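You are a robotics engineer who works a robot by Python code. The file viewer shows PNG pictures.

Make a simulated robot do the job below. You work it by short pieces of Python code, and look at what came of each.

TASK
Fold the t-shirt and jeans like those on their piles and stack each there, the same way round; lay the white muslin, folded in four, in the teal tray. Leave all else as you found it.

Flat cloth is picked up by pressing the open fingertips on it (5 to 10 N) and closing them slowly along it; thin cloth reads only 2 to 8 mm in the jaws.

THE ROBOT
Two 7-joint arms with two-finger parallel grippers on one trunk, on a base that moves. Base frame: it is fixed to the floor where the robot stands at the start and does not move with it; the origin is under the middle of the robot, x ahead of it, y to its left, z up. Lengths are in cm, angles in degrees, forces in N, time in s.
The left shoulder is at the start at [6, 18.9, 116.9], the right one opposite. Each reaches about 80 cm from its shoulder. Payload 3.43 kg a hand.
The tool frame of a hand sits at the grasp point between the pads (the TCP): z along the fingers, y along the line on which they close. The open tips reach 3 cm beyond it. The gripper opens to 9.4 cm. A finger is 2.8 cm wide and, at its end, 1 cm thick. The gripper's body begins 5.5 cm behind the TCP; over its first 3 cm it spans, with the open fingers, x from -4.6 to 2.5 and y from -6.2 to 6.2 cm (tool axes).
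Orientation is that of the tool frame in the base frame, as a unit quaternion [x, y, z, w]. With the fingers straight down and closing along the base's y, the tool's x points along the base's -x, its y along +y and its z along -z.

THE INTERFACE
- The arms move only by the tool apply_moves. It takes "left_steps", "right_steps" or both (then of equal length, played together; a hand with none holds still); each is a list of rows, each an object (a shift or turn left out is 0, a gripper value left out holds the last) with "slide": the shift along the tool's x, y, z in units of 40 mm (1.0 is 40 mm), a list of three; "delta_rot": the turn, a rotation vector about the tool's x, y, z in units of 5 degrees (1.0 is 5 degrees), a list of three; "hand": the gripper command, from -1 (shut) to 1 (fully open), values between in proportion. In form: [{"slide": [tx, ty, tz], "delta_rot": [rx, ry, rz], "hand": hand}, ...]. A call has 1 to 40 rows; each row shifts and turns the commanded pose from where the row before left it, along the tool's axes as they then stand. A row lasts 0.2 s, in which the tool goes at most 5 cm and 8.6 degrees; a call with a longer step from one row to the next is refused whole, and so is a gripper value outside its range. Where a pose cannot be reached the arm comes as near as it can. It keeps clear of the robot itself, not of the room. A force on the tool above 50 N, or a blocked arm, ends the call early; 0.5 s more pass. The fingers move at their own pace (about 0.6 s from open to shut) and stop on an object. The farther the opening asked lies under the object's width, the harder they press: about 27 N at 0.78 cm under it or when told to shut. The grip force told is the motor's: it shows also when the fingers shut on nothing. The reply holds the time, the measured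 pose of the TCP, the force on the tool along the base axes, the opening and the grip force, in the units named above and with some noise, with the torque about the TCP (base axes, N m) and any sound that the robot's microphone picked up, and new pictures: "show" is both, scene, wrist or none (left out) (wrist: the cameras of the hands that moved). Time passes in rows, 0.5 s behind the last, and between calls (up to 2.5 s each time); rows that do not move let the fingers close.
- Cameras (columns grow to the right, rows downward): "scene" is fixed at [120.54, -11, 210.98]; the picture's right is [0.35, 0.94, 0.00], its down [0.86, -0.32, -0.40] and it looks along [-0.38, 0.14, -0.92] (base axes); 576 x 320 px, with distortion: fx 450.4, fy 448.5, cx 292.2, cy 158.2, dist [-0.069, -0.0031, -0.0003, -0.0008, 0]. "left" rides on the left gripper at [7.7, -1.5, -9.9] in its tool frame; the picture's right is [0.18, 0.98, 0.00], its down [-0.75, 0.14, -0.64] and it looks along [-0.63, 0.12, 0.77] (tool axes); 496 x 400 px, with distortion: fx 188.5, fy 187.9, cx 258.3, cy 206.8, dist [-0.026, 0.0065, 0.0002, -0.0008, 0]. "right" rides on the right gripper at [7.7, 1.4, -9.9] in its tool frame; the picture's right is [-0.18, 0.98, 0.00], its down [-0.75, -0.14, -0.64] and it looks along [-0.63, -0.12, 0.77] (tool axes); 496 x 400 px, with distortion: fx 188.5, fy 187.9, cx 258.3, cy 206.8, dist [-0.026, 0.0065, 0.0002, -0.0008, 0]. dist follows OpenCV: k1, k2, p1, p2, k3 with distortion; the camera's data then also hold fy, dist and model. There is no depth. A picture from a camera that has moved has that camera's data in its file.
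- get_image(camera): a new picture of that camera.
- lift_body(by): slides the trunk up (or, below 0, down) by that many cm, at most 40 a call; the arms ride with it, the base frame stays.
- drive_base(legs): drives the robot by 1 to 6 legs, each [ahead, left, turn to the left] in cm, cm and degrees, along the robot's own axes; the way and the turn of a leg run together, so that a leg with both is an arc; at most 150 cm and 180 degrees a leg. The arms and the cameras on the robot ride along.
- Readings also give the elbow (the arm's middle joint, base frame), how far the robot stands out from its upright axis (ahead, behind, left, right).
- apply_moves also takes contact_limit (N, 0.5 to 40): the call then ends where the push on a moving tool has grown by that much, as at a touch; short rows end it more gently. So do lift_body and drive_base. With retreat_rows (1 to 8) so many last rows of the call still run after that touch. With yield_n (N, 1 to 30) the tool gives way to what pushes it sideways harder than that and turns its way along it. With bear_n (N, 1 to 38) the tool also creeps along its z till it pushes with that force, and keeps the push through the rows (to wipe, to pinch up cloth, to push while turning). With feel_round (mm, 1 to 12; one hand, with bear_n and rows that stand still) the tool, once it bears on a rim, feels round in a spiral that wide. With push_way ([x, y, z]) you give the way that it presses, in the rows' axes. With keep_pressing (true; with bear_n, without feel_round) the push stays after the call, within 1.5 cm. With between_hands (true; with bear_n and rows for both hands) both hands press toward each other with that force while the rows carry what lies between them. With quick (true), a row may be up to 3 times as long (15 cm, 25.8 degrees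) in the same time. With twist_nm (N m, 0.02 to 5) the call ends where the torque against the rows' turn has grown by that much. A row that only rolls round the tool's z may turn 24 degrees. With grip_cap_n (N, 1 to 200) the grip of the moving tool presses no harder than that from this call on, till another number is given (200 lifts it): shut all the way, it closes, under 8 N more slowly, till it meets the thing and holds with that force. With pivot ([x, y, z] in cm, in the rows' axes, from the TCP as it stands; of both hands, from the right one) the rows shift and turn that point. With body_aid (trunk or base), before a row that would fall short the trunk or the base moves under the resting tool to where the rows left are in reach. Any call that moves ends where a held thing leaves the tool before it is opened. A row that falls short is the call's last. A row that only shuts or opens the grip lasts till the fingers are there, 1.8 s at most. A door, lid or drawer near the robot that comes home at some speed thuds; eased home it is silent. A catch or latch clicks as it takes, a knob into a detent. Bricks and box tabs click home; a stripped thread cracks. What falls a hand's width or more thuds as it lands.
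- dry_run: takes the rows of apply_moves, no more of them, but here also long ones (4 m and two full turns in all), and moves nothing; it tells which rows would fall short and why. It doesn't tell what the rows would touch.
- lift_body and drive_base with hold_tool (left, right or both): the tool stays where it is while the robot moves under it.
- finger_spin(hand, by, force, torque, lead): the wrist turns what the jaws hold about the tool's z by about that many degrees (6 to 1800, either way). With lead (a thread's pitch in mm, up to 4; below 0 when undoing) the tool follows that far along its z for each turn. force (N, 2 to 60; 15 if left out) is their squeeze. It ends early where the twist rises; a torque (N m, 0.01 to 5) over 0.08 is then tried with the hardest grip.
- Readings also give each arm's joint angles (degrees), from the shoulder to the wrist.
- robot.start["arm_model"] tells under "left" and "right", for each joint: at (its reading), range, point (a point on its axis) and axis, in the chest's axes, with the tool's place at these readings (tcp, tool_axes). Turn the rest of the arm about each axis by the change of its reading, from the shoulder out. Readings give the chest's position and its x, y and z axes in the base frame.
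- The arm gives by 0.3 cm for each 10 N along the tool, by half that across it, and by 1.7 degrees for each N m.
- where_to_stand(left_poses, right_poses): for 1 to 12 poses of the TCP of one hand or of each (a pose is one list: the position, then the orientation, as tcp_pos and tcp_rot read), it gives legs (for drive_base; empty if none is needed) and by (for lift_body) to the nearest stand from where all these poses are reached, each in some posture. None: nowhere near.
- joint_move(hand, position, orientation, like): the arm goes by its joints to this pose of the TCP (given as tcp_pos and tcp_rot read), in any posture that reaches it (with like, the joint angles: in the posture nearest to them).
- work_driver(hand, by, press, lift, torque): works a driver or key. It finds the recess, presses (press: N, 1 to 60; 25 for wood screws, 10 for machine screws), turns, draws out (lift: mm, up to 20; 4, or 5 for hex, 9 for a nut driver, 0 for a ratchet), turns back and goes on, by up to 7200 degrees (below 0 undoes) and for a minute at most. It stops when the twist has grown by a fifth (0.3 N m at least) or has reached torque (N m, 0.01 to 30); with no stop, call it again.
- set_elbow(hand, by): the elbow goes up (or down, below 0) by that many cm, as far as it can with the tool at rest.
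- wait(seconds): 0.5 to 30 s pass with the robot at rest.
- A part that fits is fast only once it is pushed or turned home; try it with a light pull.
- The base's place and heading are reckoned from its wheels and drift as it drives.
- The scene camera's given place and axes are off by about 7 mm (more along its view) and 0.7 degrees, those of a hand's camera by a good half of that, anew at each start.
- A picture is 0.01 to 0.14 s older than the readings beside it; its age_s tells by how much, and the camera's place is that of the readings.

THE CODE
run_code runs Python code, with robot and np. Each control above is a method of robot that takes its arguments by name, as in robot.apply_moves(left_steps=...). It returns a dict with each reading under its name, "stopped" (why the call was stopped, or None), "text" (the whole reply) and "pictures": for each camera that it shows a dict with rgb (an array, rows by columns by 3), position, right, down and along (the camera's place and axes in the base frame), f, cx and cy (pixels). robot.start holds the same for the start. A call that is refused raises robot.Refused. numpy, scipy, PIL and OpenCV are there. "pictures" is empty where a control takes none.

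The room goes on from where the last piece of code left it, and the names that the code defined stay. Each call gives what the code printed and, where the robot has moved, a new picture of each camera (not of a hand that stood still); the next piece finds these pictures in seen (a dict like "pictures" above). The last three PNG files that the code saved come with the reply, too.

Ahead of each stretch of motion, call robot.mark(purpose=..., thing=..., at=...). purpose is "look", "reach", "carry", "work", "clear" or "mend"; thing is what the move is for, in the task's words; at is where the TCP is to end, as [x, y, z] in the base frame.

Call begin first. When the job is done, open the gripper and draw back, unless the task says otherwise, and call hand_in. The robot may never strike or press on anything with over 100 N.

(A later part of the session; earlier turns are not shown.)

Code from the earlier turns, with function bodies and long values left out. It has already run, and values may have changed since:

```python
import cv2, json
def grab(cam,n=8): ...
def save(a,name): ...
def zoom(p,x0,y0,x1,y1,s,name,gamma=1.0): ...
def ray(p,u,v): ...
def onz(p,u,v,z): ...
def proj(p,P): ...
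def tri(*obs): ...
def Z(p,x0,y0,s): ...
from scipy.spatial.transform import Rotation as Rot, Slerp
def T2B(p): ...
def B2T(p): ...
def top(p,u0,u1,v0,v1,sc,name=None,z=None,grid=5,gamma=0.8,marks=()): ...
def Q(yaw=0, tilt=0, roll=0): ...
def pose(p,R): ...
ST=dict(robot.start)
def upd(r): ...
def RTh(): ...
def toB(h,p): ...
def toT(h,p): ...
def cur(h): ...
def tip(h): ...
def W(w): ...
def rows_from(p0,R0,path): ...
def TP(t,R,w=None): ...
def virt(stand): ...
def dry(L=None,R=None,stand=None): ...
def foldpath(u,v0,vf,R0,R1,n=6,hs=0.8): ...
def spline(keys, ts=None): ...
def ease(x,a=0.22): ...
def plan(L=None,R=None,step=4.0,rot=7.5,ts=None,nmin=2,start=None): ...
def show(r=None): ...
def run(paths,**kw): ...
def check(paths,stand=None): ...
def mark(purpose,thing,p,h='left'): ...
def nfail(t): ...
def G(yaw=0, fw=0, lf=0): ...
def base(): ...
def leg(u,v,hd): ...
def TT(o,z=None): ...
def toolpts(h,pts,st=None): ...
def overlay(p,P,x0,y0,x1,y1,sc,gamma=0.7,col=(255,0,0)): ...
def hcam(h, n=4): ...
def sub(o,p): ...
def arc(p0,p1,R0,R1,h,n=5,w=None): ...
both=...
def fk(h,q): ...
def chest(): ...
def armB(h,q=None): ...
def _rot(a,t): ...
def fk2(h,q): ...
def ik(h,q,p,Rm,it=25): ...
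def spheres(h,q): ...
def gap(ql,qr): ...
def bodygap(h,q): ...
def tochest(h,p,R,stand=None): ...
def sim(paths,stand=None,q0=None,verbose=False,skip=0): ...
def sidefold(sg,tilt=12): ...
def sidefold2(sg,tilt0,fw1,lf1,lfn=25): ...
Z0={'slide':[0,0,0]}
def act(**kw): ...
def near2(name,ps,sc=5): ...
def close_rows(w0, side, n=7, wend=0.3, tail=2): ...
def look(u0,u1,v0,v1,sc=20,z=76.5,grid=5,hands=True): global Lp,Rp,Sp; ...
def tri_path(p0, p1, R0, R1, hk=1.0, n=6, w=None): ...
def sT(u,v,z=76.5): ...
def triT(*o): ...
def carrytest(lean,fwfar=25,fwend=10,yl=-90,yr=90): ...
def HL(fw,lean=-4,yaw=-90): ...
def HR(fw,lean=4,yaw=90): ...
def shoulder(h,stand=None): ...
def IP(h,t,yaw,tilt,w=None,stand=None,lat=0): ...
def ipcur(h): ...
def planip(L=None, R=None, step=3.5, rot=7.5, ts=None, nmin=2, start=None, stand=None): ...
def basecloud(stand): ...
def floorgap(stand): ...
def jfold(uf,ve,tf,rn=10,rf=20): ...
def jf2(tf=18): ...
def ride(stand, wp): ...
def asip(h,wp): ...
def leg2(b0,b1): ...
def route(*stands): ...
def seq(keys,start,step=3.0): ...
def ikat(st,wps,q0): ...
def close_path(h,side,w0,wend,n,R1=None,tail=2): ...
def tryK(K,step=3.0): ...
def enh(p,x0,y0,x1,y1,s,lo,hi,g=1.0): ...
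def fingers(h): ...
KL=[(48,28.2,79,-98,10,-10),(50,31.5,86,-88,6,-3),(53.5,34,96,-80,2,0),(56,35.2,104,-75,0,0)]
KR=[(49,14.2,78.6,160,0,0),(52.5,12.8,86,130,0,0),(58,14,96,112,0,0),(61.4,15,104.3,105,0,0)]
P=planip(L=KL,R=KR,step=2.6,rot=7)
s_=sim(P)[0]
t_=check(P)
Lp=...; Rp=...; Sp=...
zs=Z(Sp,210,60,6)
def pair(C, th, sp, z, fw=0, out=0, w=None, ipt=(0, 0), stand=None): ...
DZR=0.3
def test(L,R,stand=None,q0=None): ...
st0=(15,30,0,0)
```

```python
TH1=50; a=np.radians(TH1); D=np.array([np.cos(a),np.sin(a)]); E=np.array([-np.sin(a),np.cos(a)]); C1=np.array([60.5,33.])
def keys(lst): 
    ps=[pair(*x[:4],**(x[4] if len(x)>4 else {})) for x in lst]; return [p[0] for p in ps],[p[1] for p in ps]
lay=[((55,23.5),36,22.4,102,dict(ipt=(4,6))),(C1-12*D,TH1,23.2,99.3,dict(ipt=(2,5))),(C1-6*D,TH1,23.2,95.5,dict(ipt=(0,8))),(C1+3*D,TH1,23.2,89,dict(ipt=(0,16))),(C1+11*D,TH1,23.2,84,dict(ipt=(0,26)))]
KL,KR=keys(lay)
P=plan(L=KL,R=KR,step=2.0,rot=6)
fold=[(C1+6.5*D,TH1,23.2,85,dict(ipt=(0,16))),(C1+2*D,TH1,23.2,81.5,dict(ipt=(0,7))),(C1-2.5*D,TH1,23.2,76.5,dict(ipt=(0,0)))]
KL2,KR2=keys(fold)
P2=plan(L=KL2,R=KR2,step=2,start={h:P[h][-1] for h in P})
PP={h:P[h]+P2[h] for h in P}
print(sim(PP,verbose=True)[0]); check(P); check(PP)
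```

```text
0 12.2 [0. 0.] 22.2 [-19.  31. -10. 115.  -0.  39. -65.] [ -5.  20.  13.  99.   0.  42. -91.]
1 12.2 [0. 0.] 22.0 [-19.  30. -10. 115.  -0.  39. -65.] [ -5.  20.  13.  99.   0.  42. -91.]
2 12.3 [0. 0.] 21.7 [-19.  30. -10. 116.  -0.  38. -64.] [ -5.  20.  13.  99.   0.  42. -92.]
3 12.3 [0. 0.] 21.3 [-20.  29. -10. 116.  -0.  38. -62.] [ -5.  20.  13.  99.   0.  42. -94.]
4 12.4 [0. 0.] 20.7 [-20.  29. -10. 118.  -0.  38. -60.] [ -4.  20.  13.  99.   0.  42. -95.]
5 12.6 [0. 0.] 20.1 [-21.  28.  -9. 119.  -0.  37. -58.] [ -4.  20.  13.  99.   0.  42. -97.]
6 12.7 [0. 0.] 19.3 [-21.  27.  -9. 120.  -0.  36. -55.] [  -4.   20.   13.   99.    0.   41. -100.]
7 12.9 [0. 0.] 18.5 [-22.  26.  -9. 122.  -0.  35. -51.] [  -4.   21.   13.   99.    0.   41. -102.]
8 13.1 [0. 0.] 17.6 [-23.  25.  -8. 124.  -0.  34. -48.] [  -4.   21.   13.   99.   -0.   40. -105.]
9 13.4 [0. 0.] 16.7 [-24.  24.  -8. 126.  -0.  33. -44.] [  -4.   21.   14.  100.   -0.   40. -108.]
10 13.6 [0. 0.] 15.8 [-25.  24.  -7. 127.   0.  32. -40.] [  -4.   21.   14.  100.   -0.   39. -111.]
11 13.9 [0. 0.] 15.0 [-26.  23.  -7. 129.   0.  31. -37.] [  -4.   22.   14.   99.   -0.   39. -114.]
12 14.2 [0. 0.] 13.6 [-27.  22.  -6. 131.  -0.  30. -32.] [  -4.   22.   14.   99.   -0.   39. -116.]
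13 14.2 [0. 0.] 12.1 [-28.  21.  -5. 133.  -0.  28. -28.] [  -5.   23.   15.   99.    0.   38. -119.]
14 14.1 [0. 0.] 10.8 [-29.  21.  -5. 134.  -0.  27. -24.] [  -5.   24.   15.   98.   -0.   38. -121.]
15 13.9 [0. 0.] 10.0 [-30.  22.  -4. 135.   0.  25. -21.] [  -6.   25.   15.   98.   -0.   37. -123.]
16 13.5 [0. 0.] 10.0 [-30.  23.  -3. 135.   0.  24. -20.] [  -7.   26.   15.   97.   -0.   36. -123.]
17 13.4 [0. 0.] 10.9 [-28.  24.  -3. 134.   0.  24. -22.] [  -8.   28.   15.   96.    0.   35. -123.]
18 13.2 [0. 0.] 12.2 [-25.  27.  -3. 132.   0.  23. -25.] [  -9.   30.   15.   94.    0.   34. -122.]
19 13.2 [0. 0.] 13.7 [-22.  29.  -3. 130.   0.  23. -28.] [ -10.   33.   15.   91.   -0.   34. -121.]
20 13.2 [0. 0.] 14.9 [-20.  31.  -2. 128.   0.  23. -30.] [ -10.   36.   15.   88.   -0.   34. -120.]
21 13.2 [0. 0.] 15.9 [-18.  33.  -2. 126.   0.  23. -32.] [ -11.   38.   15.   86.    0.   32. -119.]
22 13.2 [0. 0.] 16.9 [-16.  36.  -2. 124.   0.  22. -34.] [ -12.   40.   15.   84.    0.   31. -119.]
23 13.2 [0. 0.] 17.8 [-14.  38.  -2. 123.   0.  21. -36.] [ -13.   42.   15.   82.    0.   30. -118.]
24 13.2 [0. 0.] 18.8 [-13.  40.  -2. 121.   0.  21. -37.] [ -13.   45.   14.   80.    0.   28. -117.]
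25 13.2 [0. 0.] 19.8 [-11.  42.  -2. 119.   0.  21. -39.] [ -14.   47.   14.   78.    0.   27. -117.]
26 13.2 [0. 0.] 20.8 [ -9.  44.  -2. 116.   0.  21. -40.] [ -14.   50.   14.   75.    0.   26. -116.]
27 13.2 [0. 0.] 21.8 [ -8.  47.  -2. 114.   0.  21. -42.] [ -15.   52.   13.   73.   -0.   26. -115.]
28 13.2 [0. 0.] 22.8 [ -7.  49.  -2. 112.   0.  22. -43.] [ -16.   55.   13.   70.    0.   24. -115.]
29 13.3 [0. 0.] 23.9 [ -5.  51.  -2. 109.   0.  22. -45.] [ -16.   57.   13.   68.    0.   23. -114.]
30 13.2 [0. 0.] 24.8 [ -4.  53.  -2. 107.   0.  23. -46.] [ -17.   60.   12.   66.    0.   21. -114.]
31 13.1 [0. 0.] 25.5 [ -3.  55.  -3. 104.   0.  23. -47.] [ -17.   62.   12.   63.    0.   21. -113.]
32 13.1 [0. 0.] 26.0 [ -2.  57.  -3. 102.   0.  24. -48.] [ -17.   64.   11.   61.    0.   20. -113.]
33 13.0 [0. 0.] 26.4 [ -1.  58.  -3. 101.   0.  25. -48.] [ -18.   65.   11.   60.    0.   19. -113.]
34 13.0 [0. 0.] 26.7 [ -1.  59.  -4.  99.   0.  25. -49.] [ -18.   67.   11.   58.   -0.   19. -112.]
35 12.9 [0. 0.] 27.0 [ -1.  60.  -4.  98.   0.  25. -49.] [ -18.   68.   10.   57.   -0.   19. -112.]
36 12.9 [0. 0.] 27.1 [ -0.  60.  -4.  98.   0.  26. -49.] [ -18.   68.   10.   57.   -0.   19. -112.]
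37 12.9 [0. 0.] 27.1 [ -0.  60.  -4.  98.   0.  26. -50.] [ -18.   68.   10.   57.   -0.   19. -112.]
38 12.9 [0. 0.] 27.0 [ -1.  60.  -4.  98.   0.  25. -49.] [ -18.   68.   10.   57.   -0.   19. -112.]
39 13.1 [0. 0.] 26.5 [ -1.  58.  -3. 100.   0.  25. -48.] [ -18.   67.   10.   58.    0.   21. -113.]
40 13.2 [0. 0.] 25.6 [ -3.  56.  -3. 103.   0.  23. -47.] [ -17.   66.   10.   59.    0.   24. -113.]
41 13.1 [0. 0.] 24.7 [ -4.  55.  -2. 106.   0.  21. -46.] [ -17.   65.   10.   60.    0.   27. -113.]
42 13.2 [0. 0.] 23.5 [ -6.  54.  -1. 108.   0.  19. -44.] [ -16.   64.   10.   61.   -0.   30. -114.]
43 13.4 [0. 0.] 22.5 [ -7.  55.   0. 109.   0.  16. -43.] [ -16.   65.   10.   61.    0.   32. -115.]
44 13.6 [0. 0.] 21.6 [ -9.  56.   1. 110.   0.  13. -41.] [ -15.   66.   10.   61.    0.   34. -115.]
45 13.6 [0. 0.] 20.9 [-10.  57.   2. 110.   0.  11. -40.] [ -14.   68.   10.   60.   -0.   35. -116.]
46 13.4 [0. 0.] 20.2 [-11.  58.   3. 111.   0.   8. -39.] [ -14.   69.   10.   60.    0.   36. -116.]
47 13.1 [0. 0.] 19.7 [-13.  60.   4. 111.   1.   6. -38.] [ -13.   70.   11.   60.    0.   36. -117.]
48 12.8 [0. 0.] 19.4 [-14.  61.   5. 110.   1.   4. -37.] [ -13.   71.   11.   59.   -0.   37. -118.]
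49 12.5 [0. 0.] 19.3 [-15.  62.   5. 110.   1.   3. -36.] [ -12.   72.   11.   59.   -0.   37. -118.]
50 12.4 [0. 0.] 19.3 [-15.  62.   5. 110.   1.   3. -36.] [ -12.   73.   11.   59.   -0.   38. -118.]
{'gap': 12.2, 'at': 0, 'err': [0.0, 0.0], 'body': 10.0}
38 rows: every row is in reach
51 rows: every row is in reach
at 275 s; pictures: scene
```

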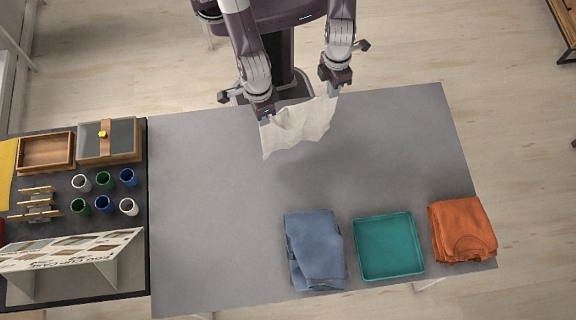

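```python
mark('work','white muslin',KL[-1][0])
r=run(P)
look(38,82,8,58,20,76.3)
def topd(p,C,th,sa,sb,ea,eb,sc,z,gamma=0.8,marks=(),grid=2):
    # top view in the cloth's own axes: up is d, left is e
    a=np.radians(th); d=np.array([np.cos(a),np.sin(a)]); e=np.array([-np.sin(a),np.cos(a)])
    H=int((sb-sa)*sc); Wd=int((eb-ea)*sc)
    ss,ee=np.meshgrid(sb-(np.arange(H)+.5)/sc,eb-(np.arange(Wd)+.5)/sc,indexing='ij')
    uv=np.array(C)+ss.reshape(-1,1)*d+ee.reshape(-1,1)*e
    m=proj(p,T2B(np.c_[uv,np.full(len(uv),z)])).reshape(H,Wd,2).astype(np.float32)
    im=cv2.remap(p['rgb'],m[...,0],m[...,1],cv2.INTER_CUBIC); im=(255*(im/255.)**gamma).astype(np.uint8); b=im.copy()
    for s_ in range(int(np.ceil(sa/grid))*grid,int(sb)+1,grid): cv2.line(b,(0,int((sb-s_)*sc)),(Wd,int((sb-s_)*sc)),(255,160,0),1)
    for e_ in range(int(np.ceil(ea/grid))*grid,int(eb)+1,grid): cv2.line(b,(int((eb-e_)*sc),0),(int((eb-e_)*sc),H),(255,160,0),1)
    im=cv2.addWeighted(im,.8,b,.2,0)
    for s_ in range(int(np.ceil(sa/grid))*grid,int(sb)+1,grid): cv2.putText(im,str(s_),(2,int((sb-s_)*sc)+4),0,0.42,(200,0,0),1,cv2.LINE_AA)
    for e_ in range(int(np.ceil(ea/grid))*grid,int(eb)+1,grid): cv2.putText(im,str(e_),(int((eb-e_)*sc)-9,12),0,0.42,(200,0,0),1,cv2.LINE_AA)
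    for q in marks:
        x=np.array(q[:2])-C; cv2.circle(im,(int((eb-x@e)*sc),int((sb-x@d)*sc)),4,(255,0,0),1,cv2.LINE_AA)
    return im
def three(C,th,sa,sb,ea,eb,sc,z=76.25,name='a.png'):
    mk=[tip('left'),tip('right')]
    save(np.hstack([topd(Lp,C,th,sa,sb,ea,eb,sc,z,0.8,mk),topd(Sp,C,th,sa,sb,ea,eb,sc,z,0.9,mk),topd(Rp,C,th,sa,sb,ea,eb,sc,z+0.3,2.0,mk)]),name)
three(C1,TH1,-16,16,-18,18,18)
```

```text
["left joints allow a turn about the tool's z of: [120.0, -220.0]", "right joints allow a turn about the tool's z of: [280.0, -60.0]", 'stops so far: 1']
left tip [58.65 48.95 84.04] z [-0. -0. -1.] y [ 0.64  0.77 -0.  ] w 0.23 F [0.3, -1.1, 0.4] q [  0  58   0  97   0  25 -50]
right tip [76.5  33.83 84.29] z [ 0.39  0.2  -0.9 ] y [-0.56 -0.72 -0.41] w 0.17 F [-0.2, 0.3, -0.2] q [ -18   67   12   57    0   18 -112]
at 284 s; pictures: scene, right, left, s.png, h.png, a.png
```

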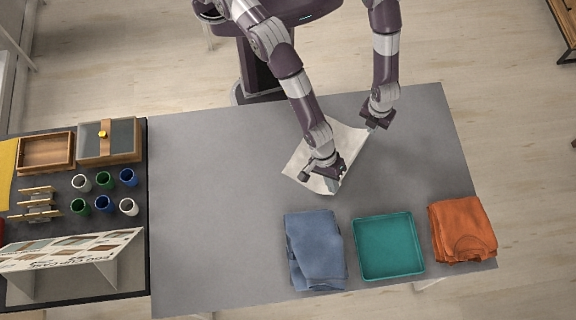

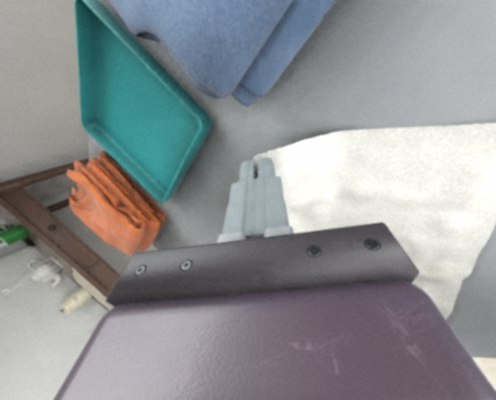

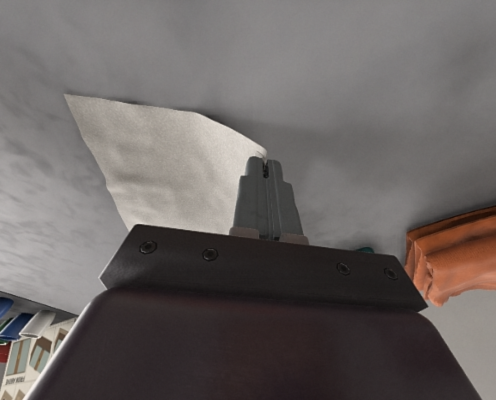

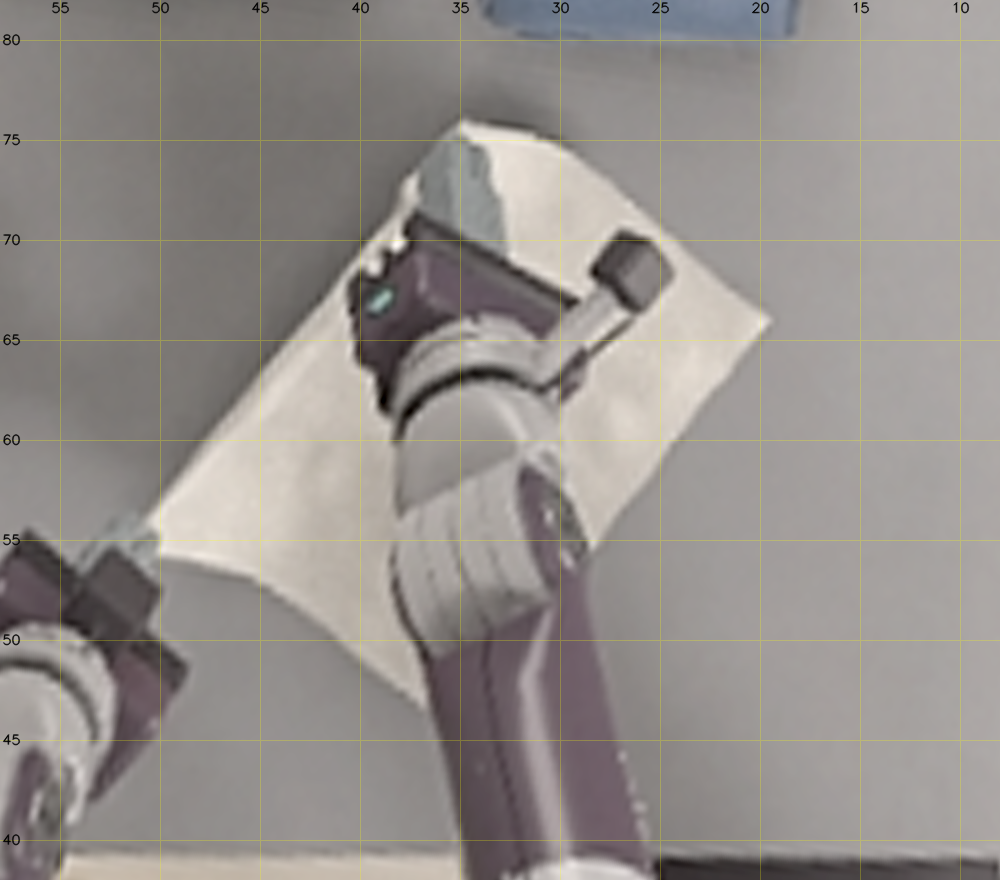

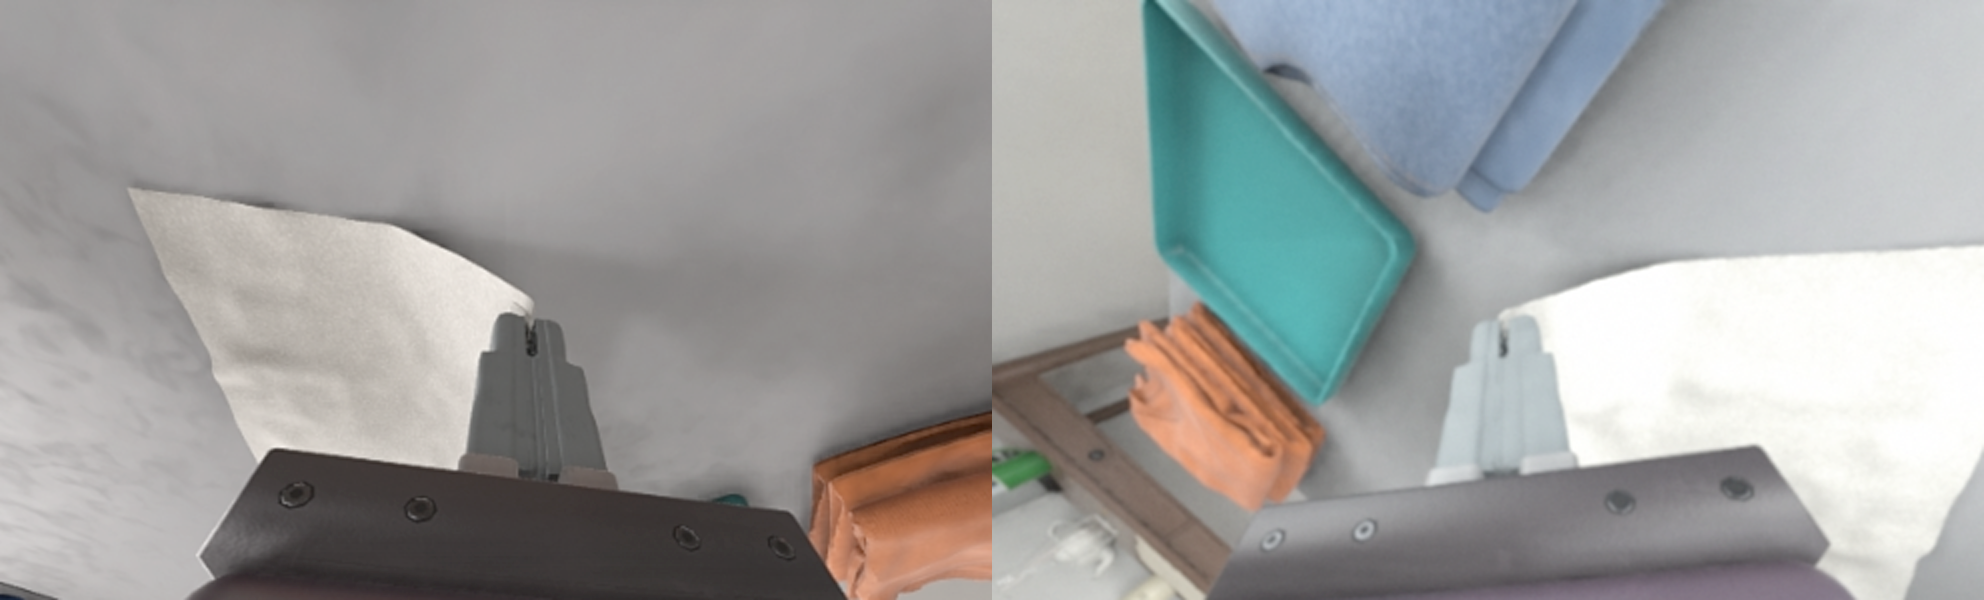

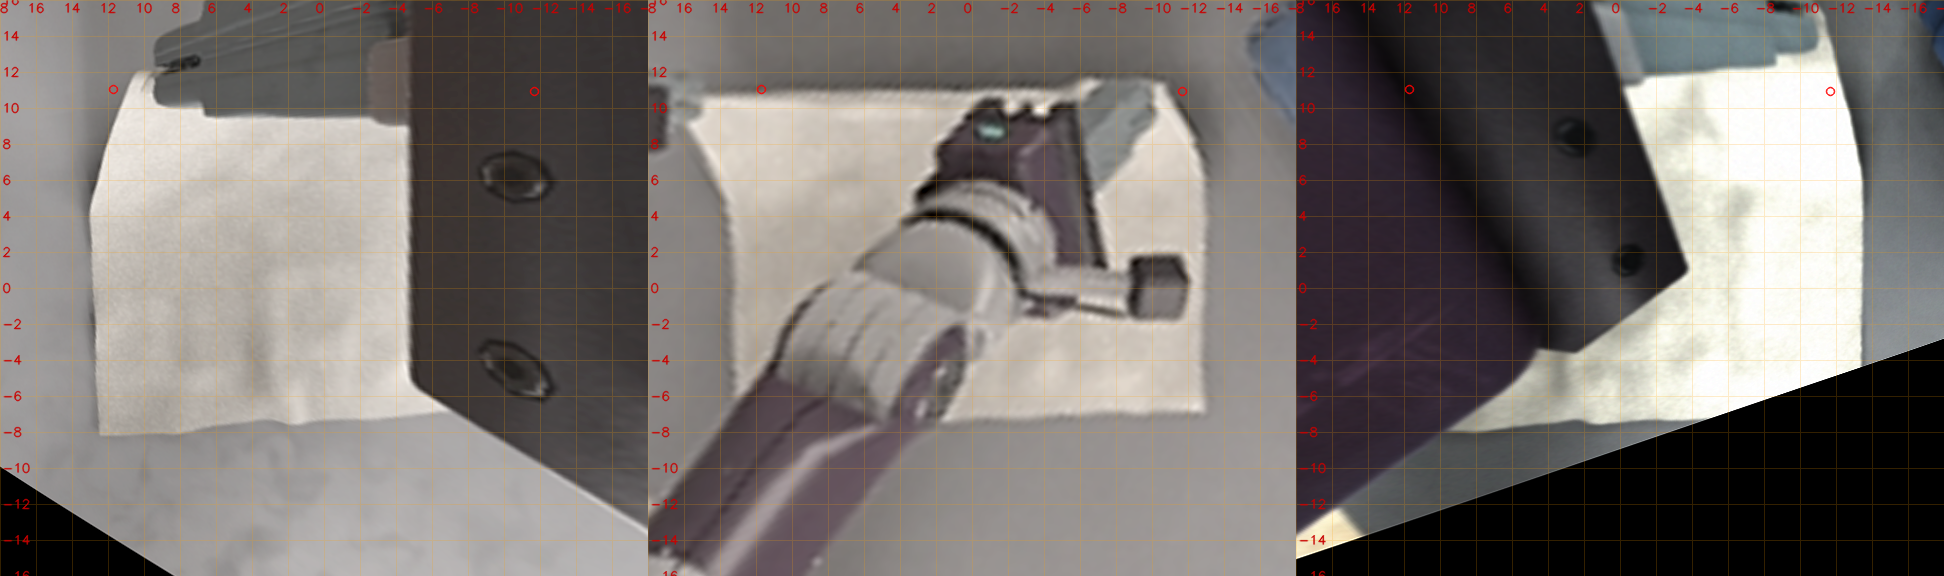

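```python
def se(s_,e_,z,C=None,th=None):
    C=C1 if C is None else C; a=np.radians(TH1 if th is None else th)
    return np.r_[C+s_*np.array([np.cos(a),np.sin(a)])+e_*np.array([-np.sin(a),np.cos(a)]),z]
def lean(h,t,R,it):
    dd=np.array(t)-shoulder(h); b=np.arctan2(dd[1],dd[0]); return Rot.from_rotvec(it*np.array([np.sin(b),-np.cos(b),0]),degrees=True)*R
TL=[(se(5.3,11.5,84.8),0),(se(0.6,11.35,81.4),0),(se(-3.7,11.2,77.5),0)]
TR=[(se(6.0,-11.8,85.0),16),(se(1.8,-12.0,81.7),7),(se(-2.2,-12.15,77.8),0)]
KL=[TP(t,lean('left',t,Q(TH1+2.5-90),it)) for t,it in TL]; KR=[TP(t,lean('right',t,Q(TH1+2.5+90),it)) for t,it in TR]
P=plan(L=KL,R=KR,step=1.5,rot=5); s_=sim(P)[0]; print(s_); t_=check(P)
if 'every row' in t_ and s_['gap']>3:
    mark('work','white muslin',KL[-1][0])
    r=run(P)
    look(38,82,8,58,20,76.3); three(C1,TH1,-14,12,-18,18,18)
```

```text
{'gap': 11.8, 'at': 16, 'err': [0.0, 0.0], 'body': 17.9}
17 rows: every row is in reach
["left joints allow a turn about the tool's z of: [150.0, -210.0]", "right joints allow a turn about the tool's z of: [290.0, -50.0]", 'stops so far: 1']
left tip [49.57 37.25 77.56] z [ 0.  0. -1.] y [0.61 0.79 0.  ] w 0.23 F [0.3, -0.8, 0.4] q [-18  57  11 109  -4   3 -26]
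right tip [68.38 23.44 77.74] z [ 0.  0. -1.] y [-0.61 -0.79 -0.  ] w 0.17 F [-0.1, 0.3, -0.2] q [ -12   71   12   59    0   38 -121]
at 288 s; pictures: scene, right, left, s.png, h.png, a.png
```

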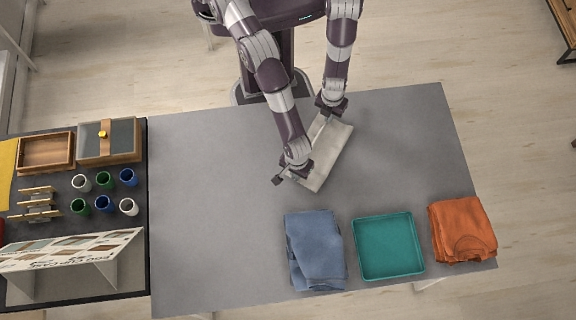

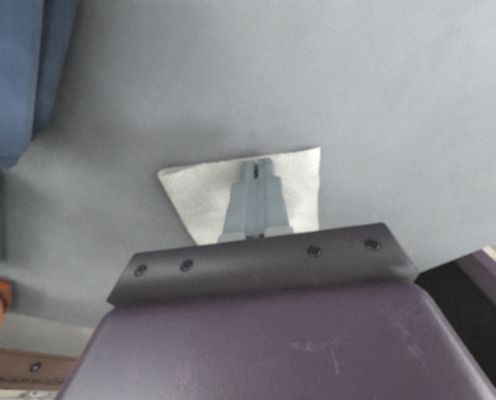

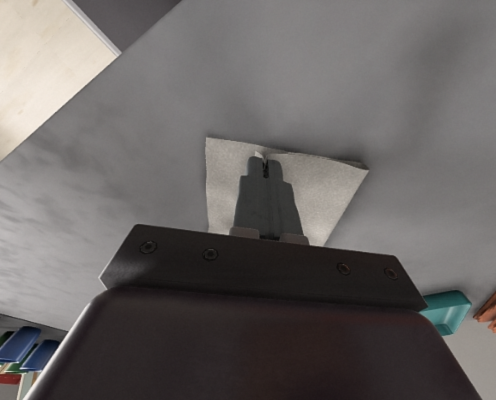

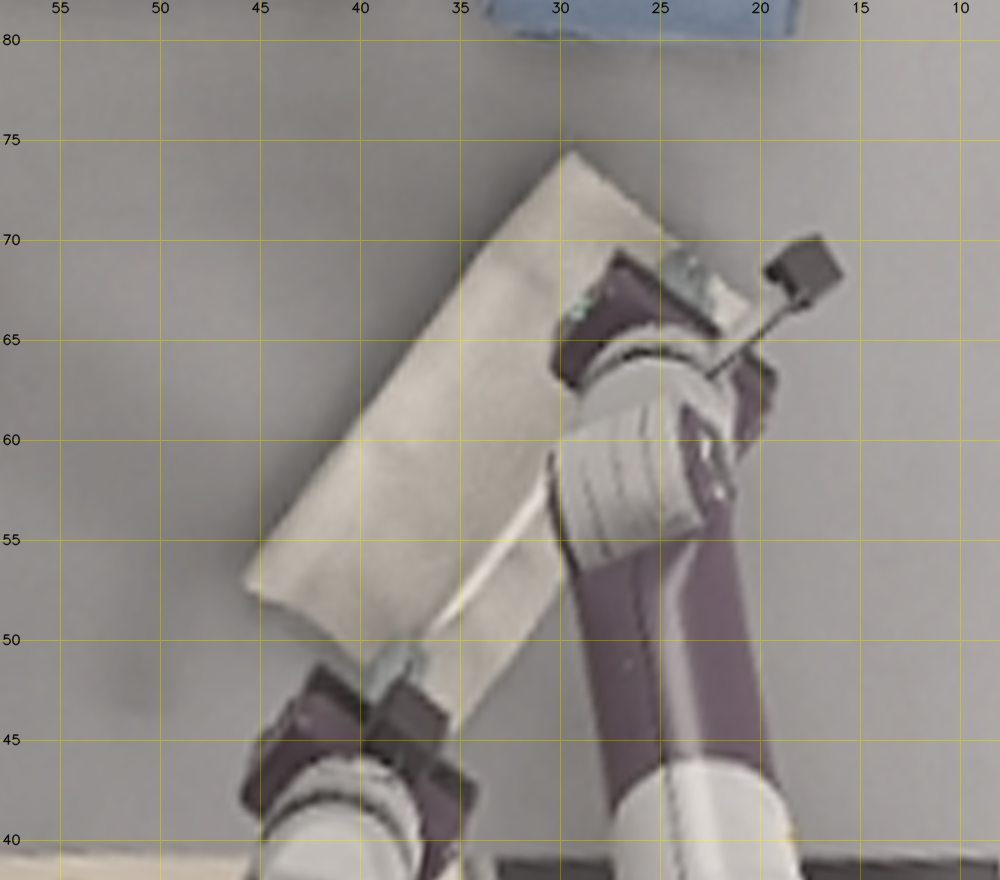

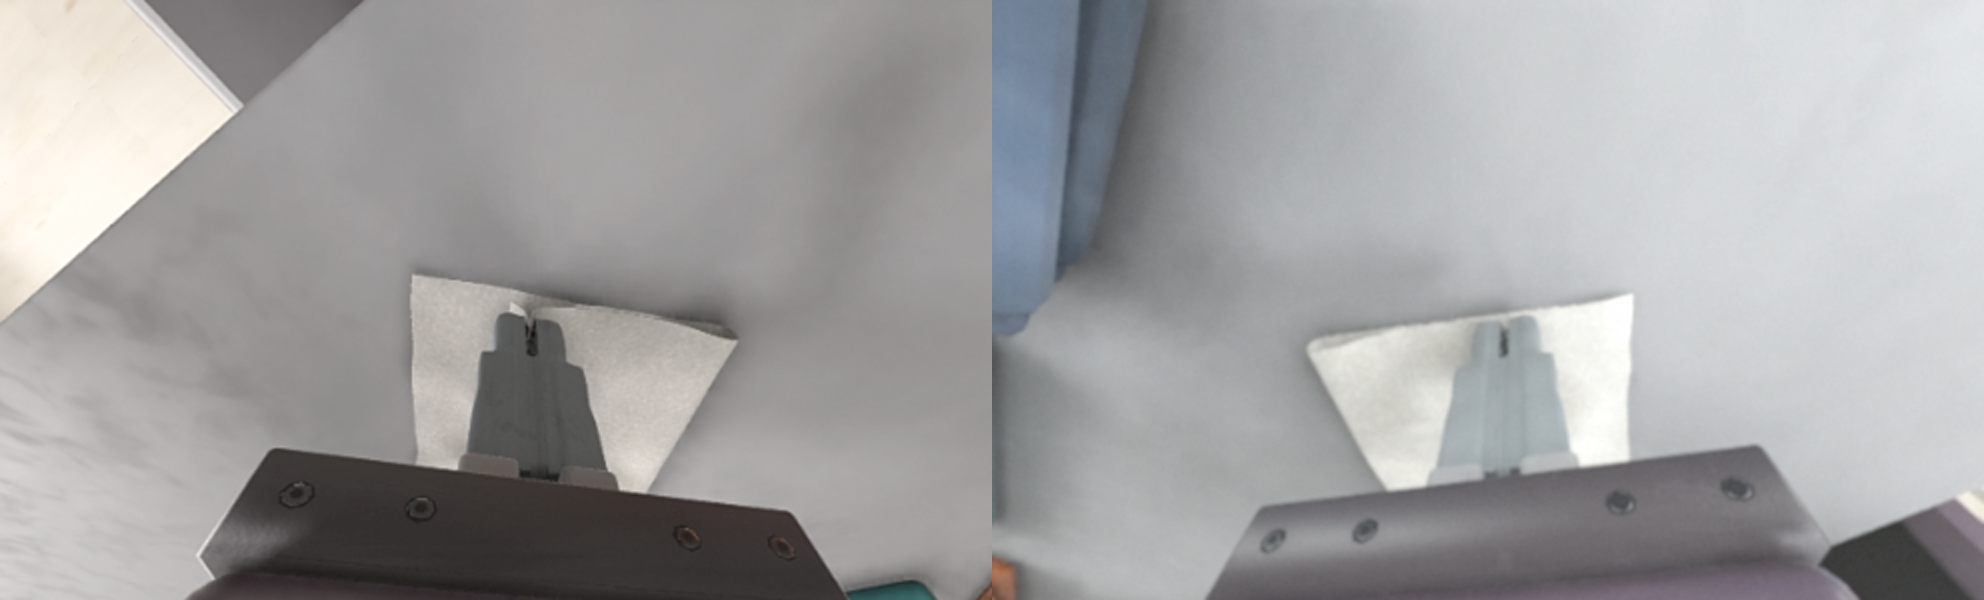

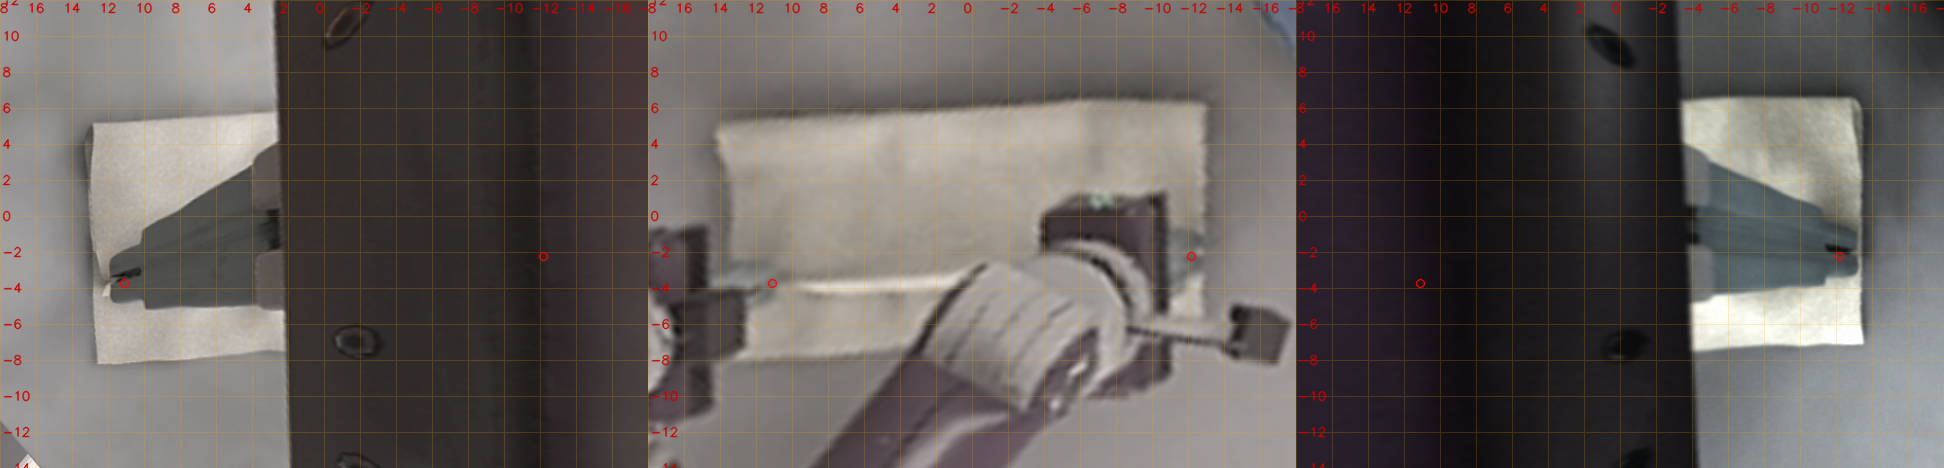

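```python
KL=[TP(se(-4.35,11.2,76.45),Q(TH1+2.5-90))]; KR=[TP(se(-2.9,-12.25,76.7),Q(TH1+2.5+90))]
P=plan(L=KL,R=KR,step=0.6)
mark('work','white muslin',KL[-1][0])
r=run(P)
r=act(left_steps=[Z0]*4,right_steps=[Z0]*4,bear_n=3)
def open_rows(w0,w1,side,n):
    rows=[];prev=w0
    for w in np.linspace(1.2,w1,n):
        rows.append({'slide':[0,-side*(w-prev)/2/4,0],'hand':W(w)}); prev=w
    return rows
r=act(left_steps=open_rows(0.23,3.4,+1,6),right_steps=open_rows(0.17,3.4,-1,6),bear_n=3)
look(38,82,8,58,20,76.3); three(C1,TH1,-14,12,-18,18,18)
```

```text
["left joints allow a turn about the tool's z of: [180.0, -230.0]", "right joints allow a turn about the tool's z of: [290.0, -50.0]", 'stops so far: 1']
left tip [49.14 36.87 76.42] z [ 0.  0. -1.] y [0.61 0.79 0.  ] w 0.23 F [0.1, -0.6, 0.5] q [-18  58  12 108  -6   2 -23]
right tip [68.   22.99 76.79] z [-0.    0.01 -1.  ] y [-0.61 -0.79 -0.  ] w 0.17 F [-0.2, 0.2, 0.4] q [ -11   72   12   59    0   38 -122]
left tip [49.14 36.9  76.15] z [ 0.  0. -1.] y [0.61 0.79 0.  ] w 0.23 F [-0.1, -1.2, 2.7] q [-18  59  12 108  -5   1 -24]
right tip [68.   22.95 76.72] z [-0.    0.01 -1.  ] y [-0.61 -0.79 -0.  ] w 0.17 F [-0.1, 1.0, 2.5] q [ -11   72   12   58    0   38 -122]
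left tip [48.25 35.66 76.17] z [-0.  0. -1.] y [ 0.61  0.79 -0.  ] w 3.4 F [0.4, -0.6, 2.6] q [-20  59  12 109  -3   0 -24]
right tip [67.07 21.65 76.67] z [-0.  0. -1.] y [-0.61 -0.79 -0.  ] w 3.43 F [0.6, 0.8, 2.8] q [ -10   69   14   62    0   34 -123]
at 292 s; pictures: scene, right, left, s.png, h.png, a.png
```

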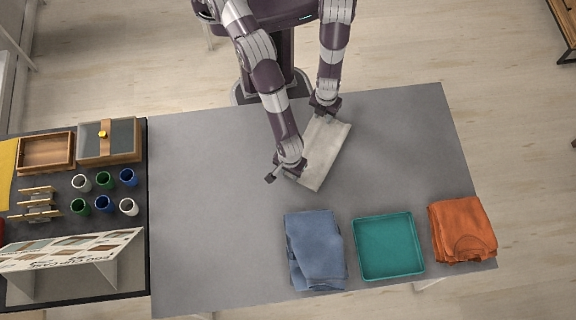

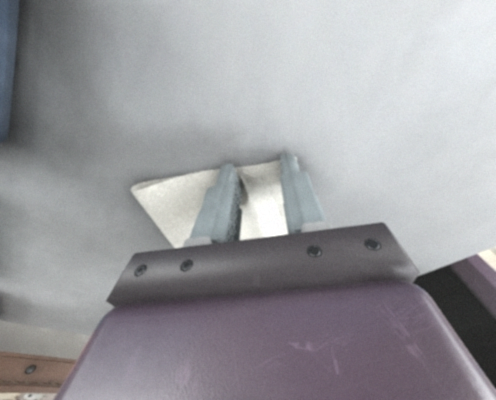

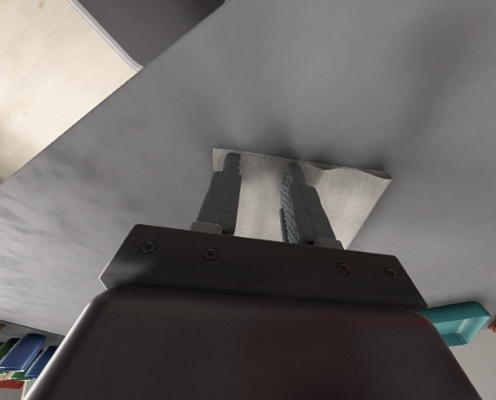

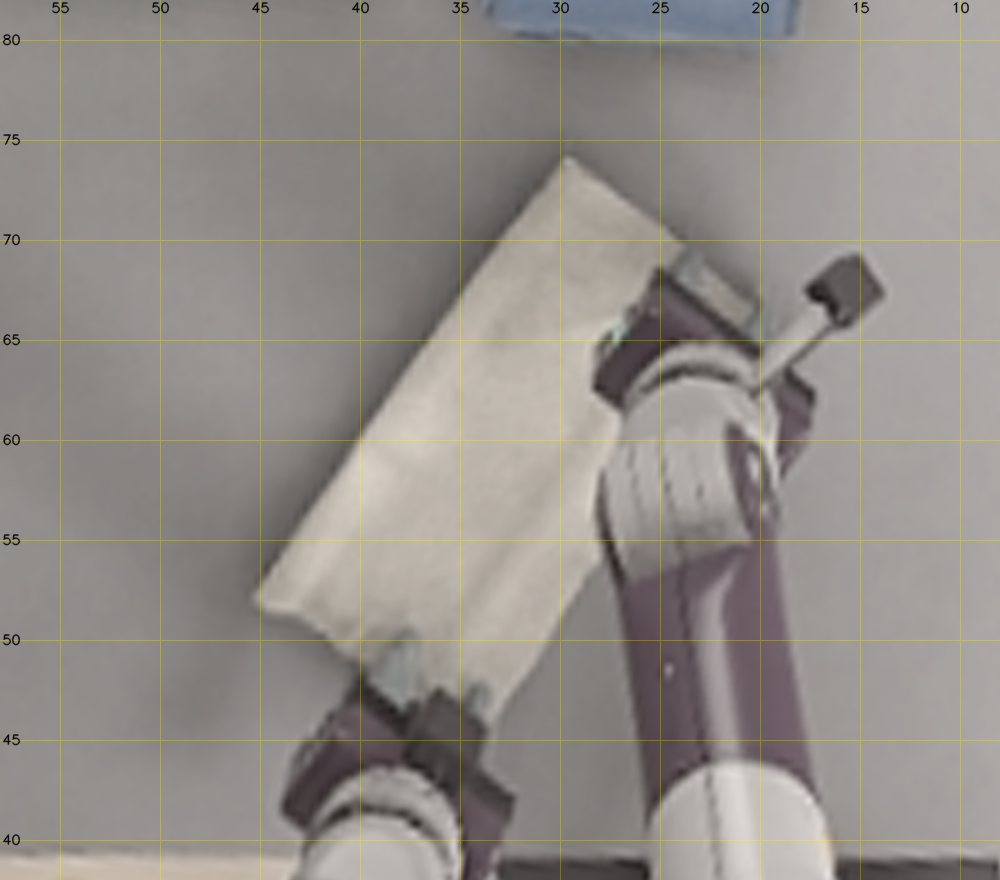

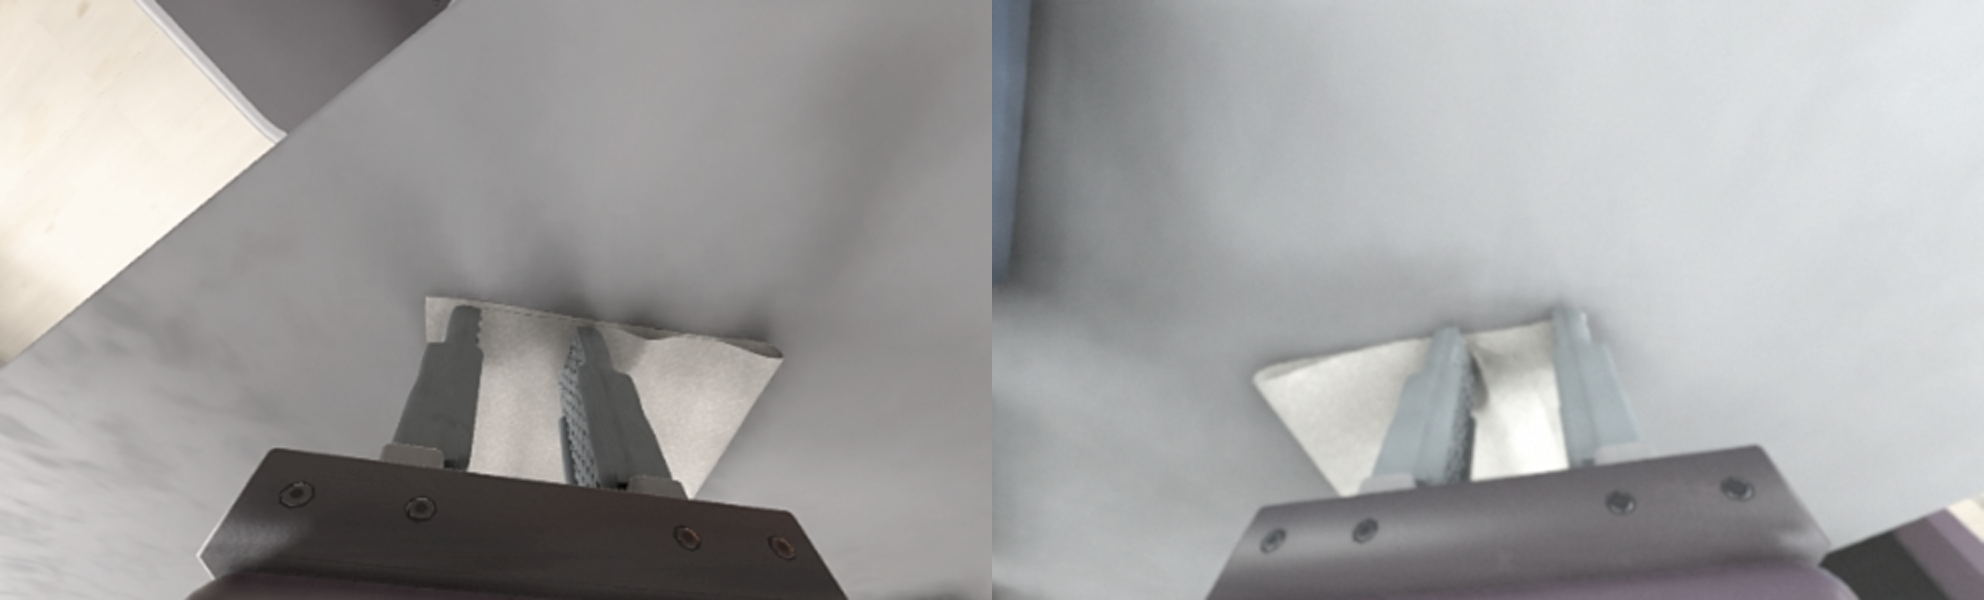

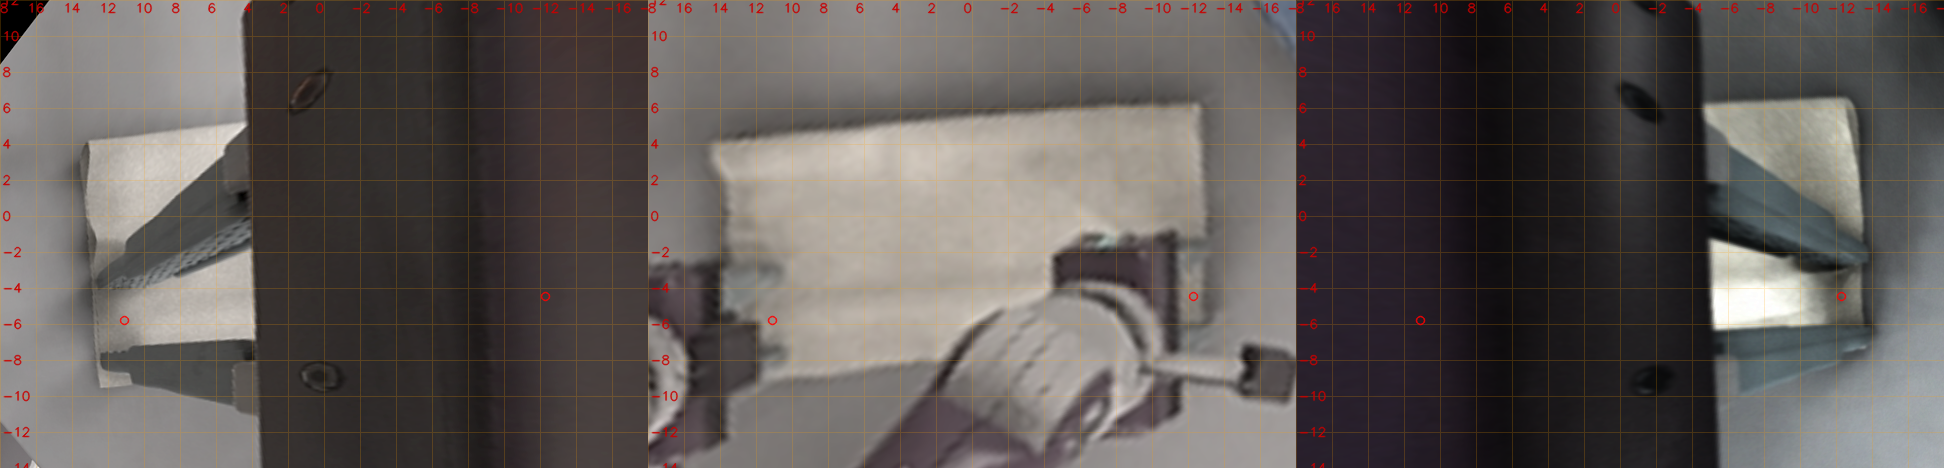

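```python
C2=se(-1.6,-0.2,0)[:2]; TH2=-35.3; print(C2)
KL,KR=keys([(C2+[-1.2,-1.5],20,18,81,dict(w=3.8)),(C2,-15,13,81,dict(w=4.0,out=1)),(C2,TH2,11.0,79.2,dict(w=4.0,out=2))])
KL=[TP(tip('left')+[0,0,2.2],cur('left')[1],3.4)]+KL; KR=[TP(tip('right')+[0,0,2.2],cur('right')[1],3.4)]+KR
P=plan(L=KL,R=KR,step=2.5,rot=7,ts=[0,5,20,36,46])
Ld,Rd=pair(C2,TH2,10.6,76.2,out=2)
PP={'left':P['left']+[Ld],'right':P['right']+[Rd]}
print(sim(PP,verbose=True)[0]); check(PP)
```

```text
[59.62474871 31.64577137]
0 11.2 [0. 0.] 17.1 [-20.  59.  12. 109.  -3.   1. -24.] [ -10.   69.   14.   62.    0.   34. -123.]
1 11.2 [0. 0.] 16.8 [-20.  58.  12. 110.  -3.   1. -24.] [ -10.   68.   14.   63.    0.   35. -123.]
2 11.3 [0. 0.] 16.5 [-20.  56.  11. 111.  -3.   2. -24.] [ -10.   67.   14.   64.    0.   35. -123.]
3 11.4 [0. 0.] 16.4 [-20.  55.  11. 112.  -2.   2. -27.] [ -10.   65.   15.   65.    0.   35. -121.]
4 11.7 [0. 0.] 17.8 [-19.  55.   9. 112.  -1.   4. -36.] [ -11.   63.   16.   68.    0.   34. -114.]
5 12.1 [0. 0.] 20.0 [-17.  55.   8. 110.  -0.   8. -45.] [ -11.   59.   17.   71.    0.   32. -106.]
6 10.7 [0. 0.] 21.5 [-16.  56.   6. 107.  -0.  11. -54.] [-12.  56.  19.  75.   0.  30. -99.]
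7 9.5 [0. 0.] 22.9 [-15.  57.   4. 103.   0.  15. -62.] [-13.  53.  20.  79.   0.  27. -91.]
8 8.6 [0. 0.] 23.8 [-14.  59.   3. 101.   0.  17. -69.] [-13.  52.  21.  81.   0.  26. -84.]
9 7.6 [0. 0.] 24.8 [-14.  60.   2.  98.   1.  20. -76.] [-14.  51.  22.  82.   1.  25. -77.]
10 6.4 [0. 0.] 24.7 [-14.  62.   1.  94.   1.  22. -84.] [-15.  51.  22.  83.   1.  24. -69.]
11 5.2 [0. 0.] 24.2 [-14.  64.   0.  92.   2.  25. -91.] [-17.  50.  23.  83.   1.  23. -61.]
12 4.3 [0. 0.] 23.8 [-14.  65.  -1.  89.   2.  27. -98.] [-18.  50.  23.  84.   2.  23. -53.]
13 3.7 [0. 0.] 23.4 [ -14.   66.   -1.   87.    2.   29. -105.] [-19.  50.  23.  84.   2.  22. -46.]
14 3.1 [0. 0.] 23.0 [ -14.   68.   -2.   84.    3.   30. -111.] [-20.  50.  24.  85.   2.  21. -39.]
15 2.6 [0. 0.] 22.7 [ -15.   70.   -2.   82.    3.   31. -116.] [-21.  50.  24.  84.   2.  20. -33.]
16 2.2 [0. 0.] 22.6 [ -15.   71.   -3.   81.    3.   32. -119.] [-22.  51.  24.  84.   2.  19. -29.]
17 2.0 [0. 0.] 22.5 [ -16.   72.   -3.   80.    3.   32. -121.] [-22.  51.  24.  84.   2.  19. -26.]
18 1.9 [0. 0.] 22.4 [ -16.   72.   -3.   80.    3.   32. -122.] [-22.  51.  24.  84.   2.  18. -25.]
19 1.5 [0. 0.] 22.8 [ -16.   76.   -2.   77.    3.   31. -122.] [-22.  57.  24.  80.   2.  17. -25.]
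{'gap': 1.5, 'at': 19, 'err': [0.0, 0.0], 'body': 16.4}
20 rows: every row is in reach
at 292 s; pictures: scene
```

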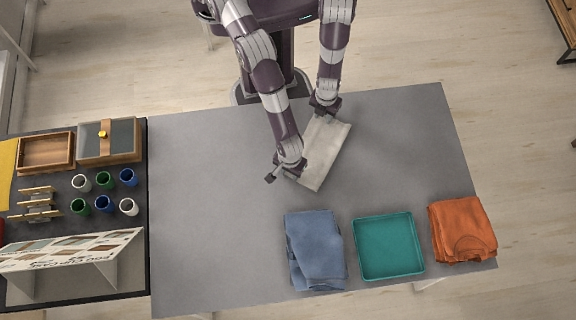

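```python
KL,KR=keys([(C2+[-1.2,-1.5],20,18.5,81,dict(w=3.8)),(C2,-15,13.6,81,dict(w=4.0,out=2)),(C2,TH2,11.2,79.2,dict(w=4.0,out=3))])
KL=[TP(tip('left')+[0,0,2.2],cur('left')[1],3.4)]+KL; KR=[TP(tip('right')+[0,0,2.2],cur('right')[1],3.4)]+KR
P=plan(L=KL,R=KR,step=2.2,rot=6,ts=[0,7,22,38,48])
s_=sim(P)[0]; print(s_); t_=check(P)
if 'every row' in t_ and s_['gap']>2.2:
    mark('reach','white muslin',KL[-1][0])
    r=run(P)
    look(38,82,8,58,20,76.3)
    mk=fingers('left')+fingers('right')
    save(np.hstack([topd(Lp,C2,TH2,-16,16,-10,10,30,76.3,0.8,mk,1),topd(Sp,C2,TH2,-16,16,-10,10,30,76.3,0.9,mk,1),topd(Rp,C2,TH2,-16,16,-10,10,30,76.7,2.0,mk,1)]),'a.png')
```

```text
{'gap': 2.5, 'at': 22, 'err': [0.0, 0.0], 'body': 16.3}
23 rows: every row is in reach
["left joints allow a turn about the tool's z of: [40.0, -290.0]", "right joints allow a turn about the tool's z of: [200.0, -140.0]", 'stops so far: 1']
left tip [62.77 36.18 79.04] z [-0.03 -0.04 -1.  ] y [ 0.82 -0.58 -0.  ] w 3.99 F [-0.2, -0.6, 0.3] q [ -15   71    0   78    5   33 -124]
right tip [56.29 27.1  79.43] z [ 0.02  0.04 -1.  ] y [-0.82  0.57  0.  ] w 4.03 F [0.0, -0.2, -0.1] q [-22  50  25  85   4  17 -27]
at 297 s; pictures: scene, right, left, s.png, h.png, a.png
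```

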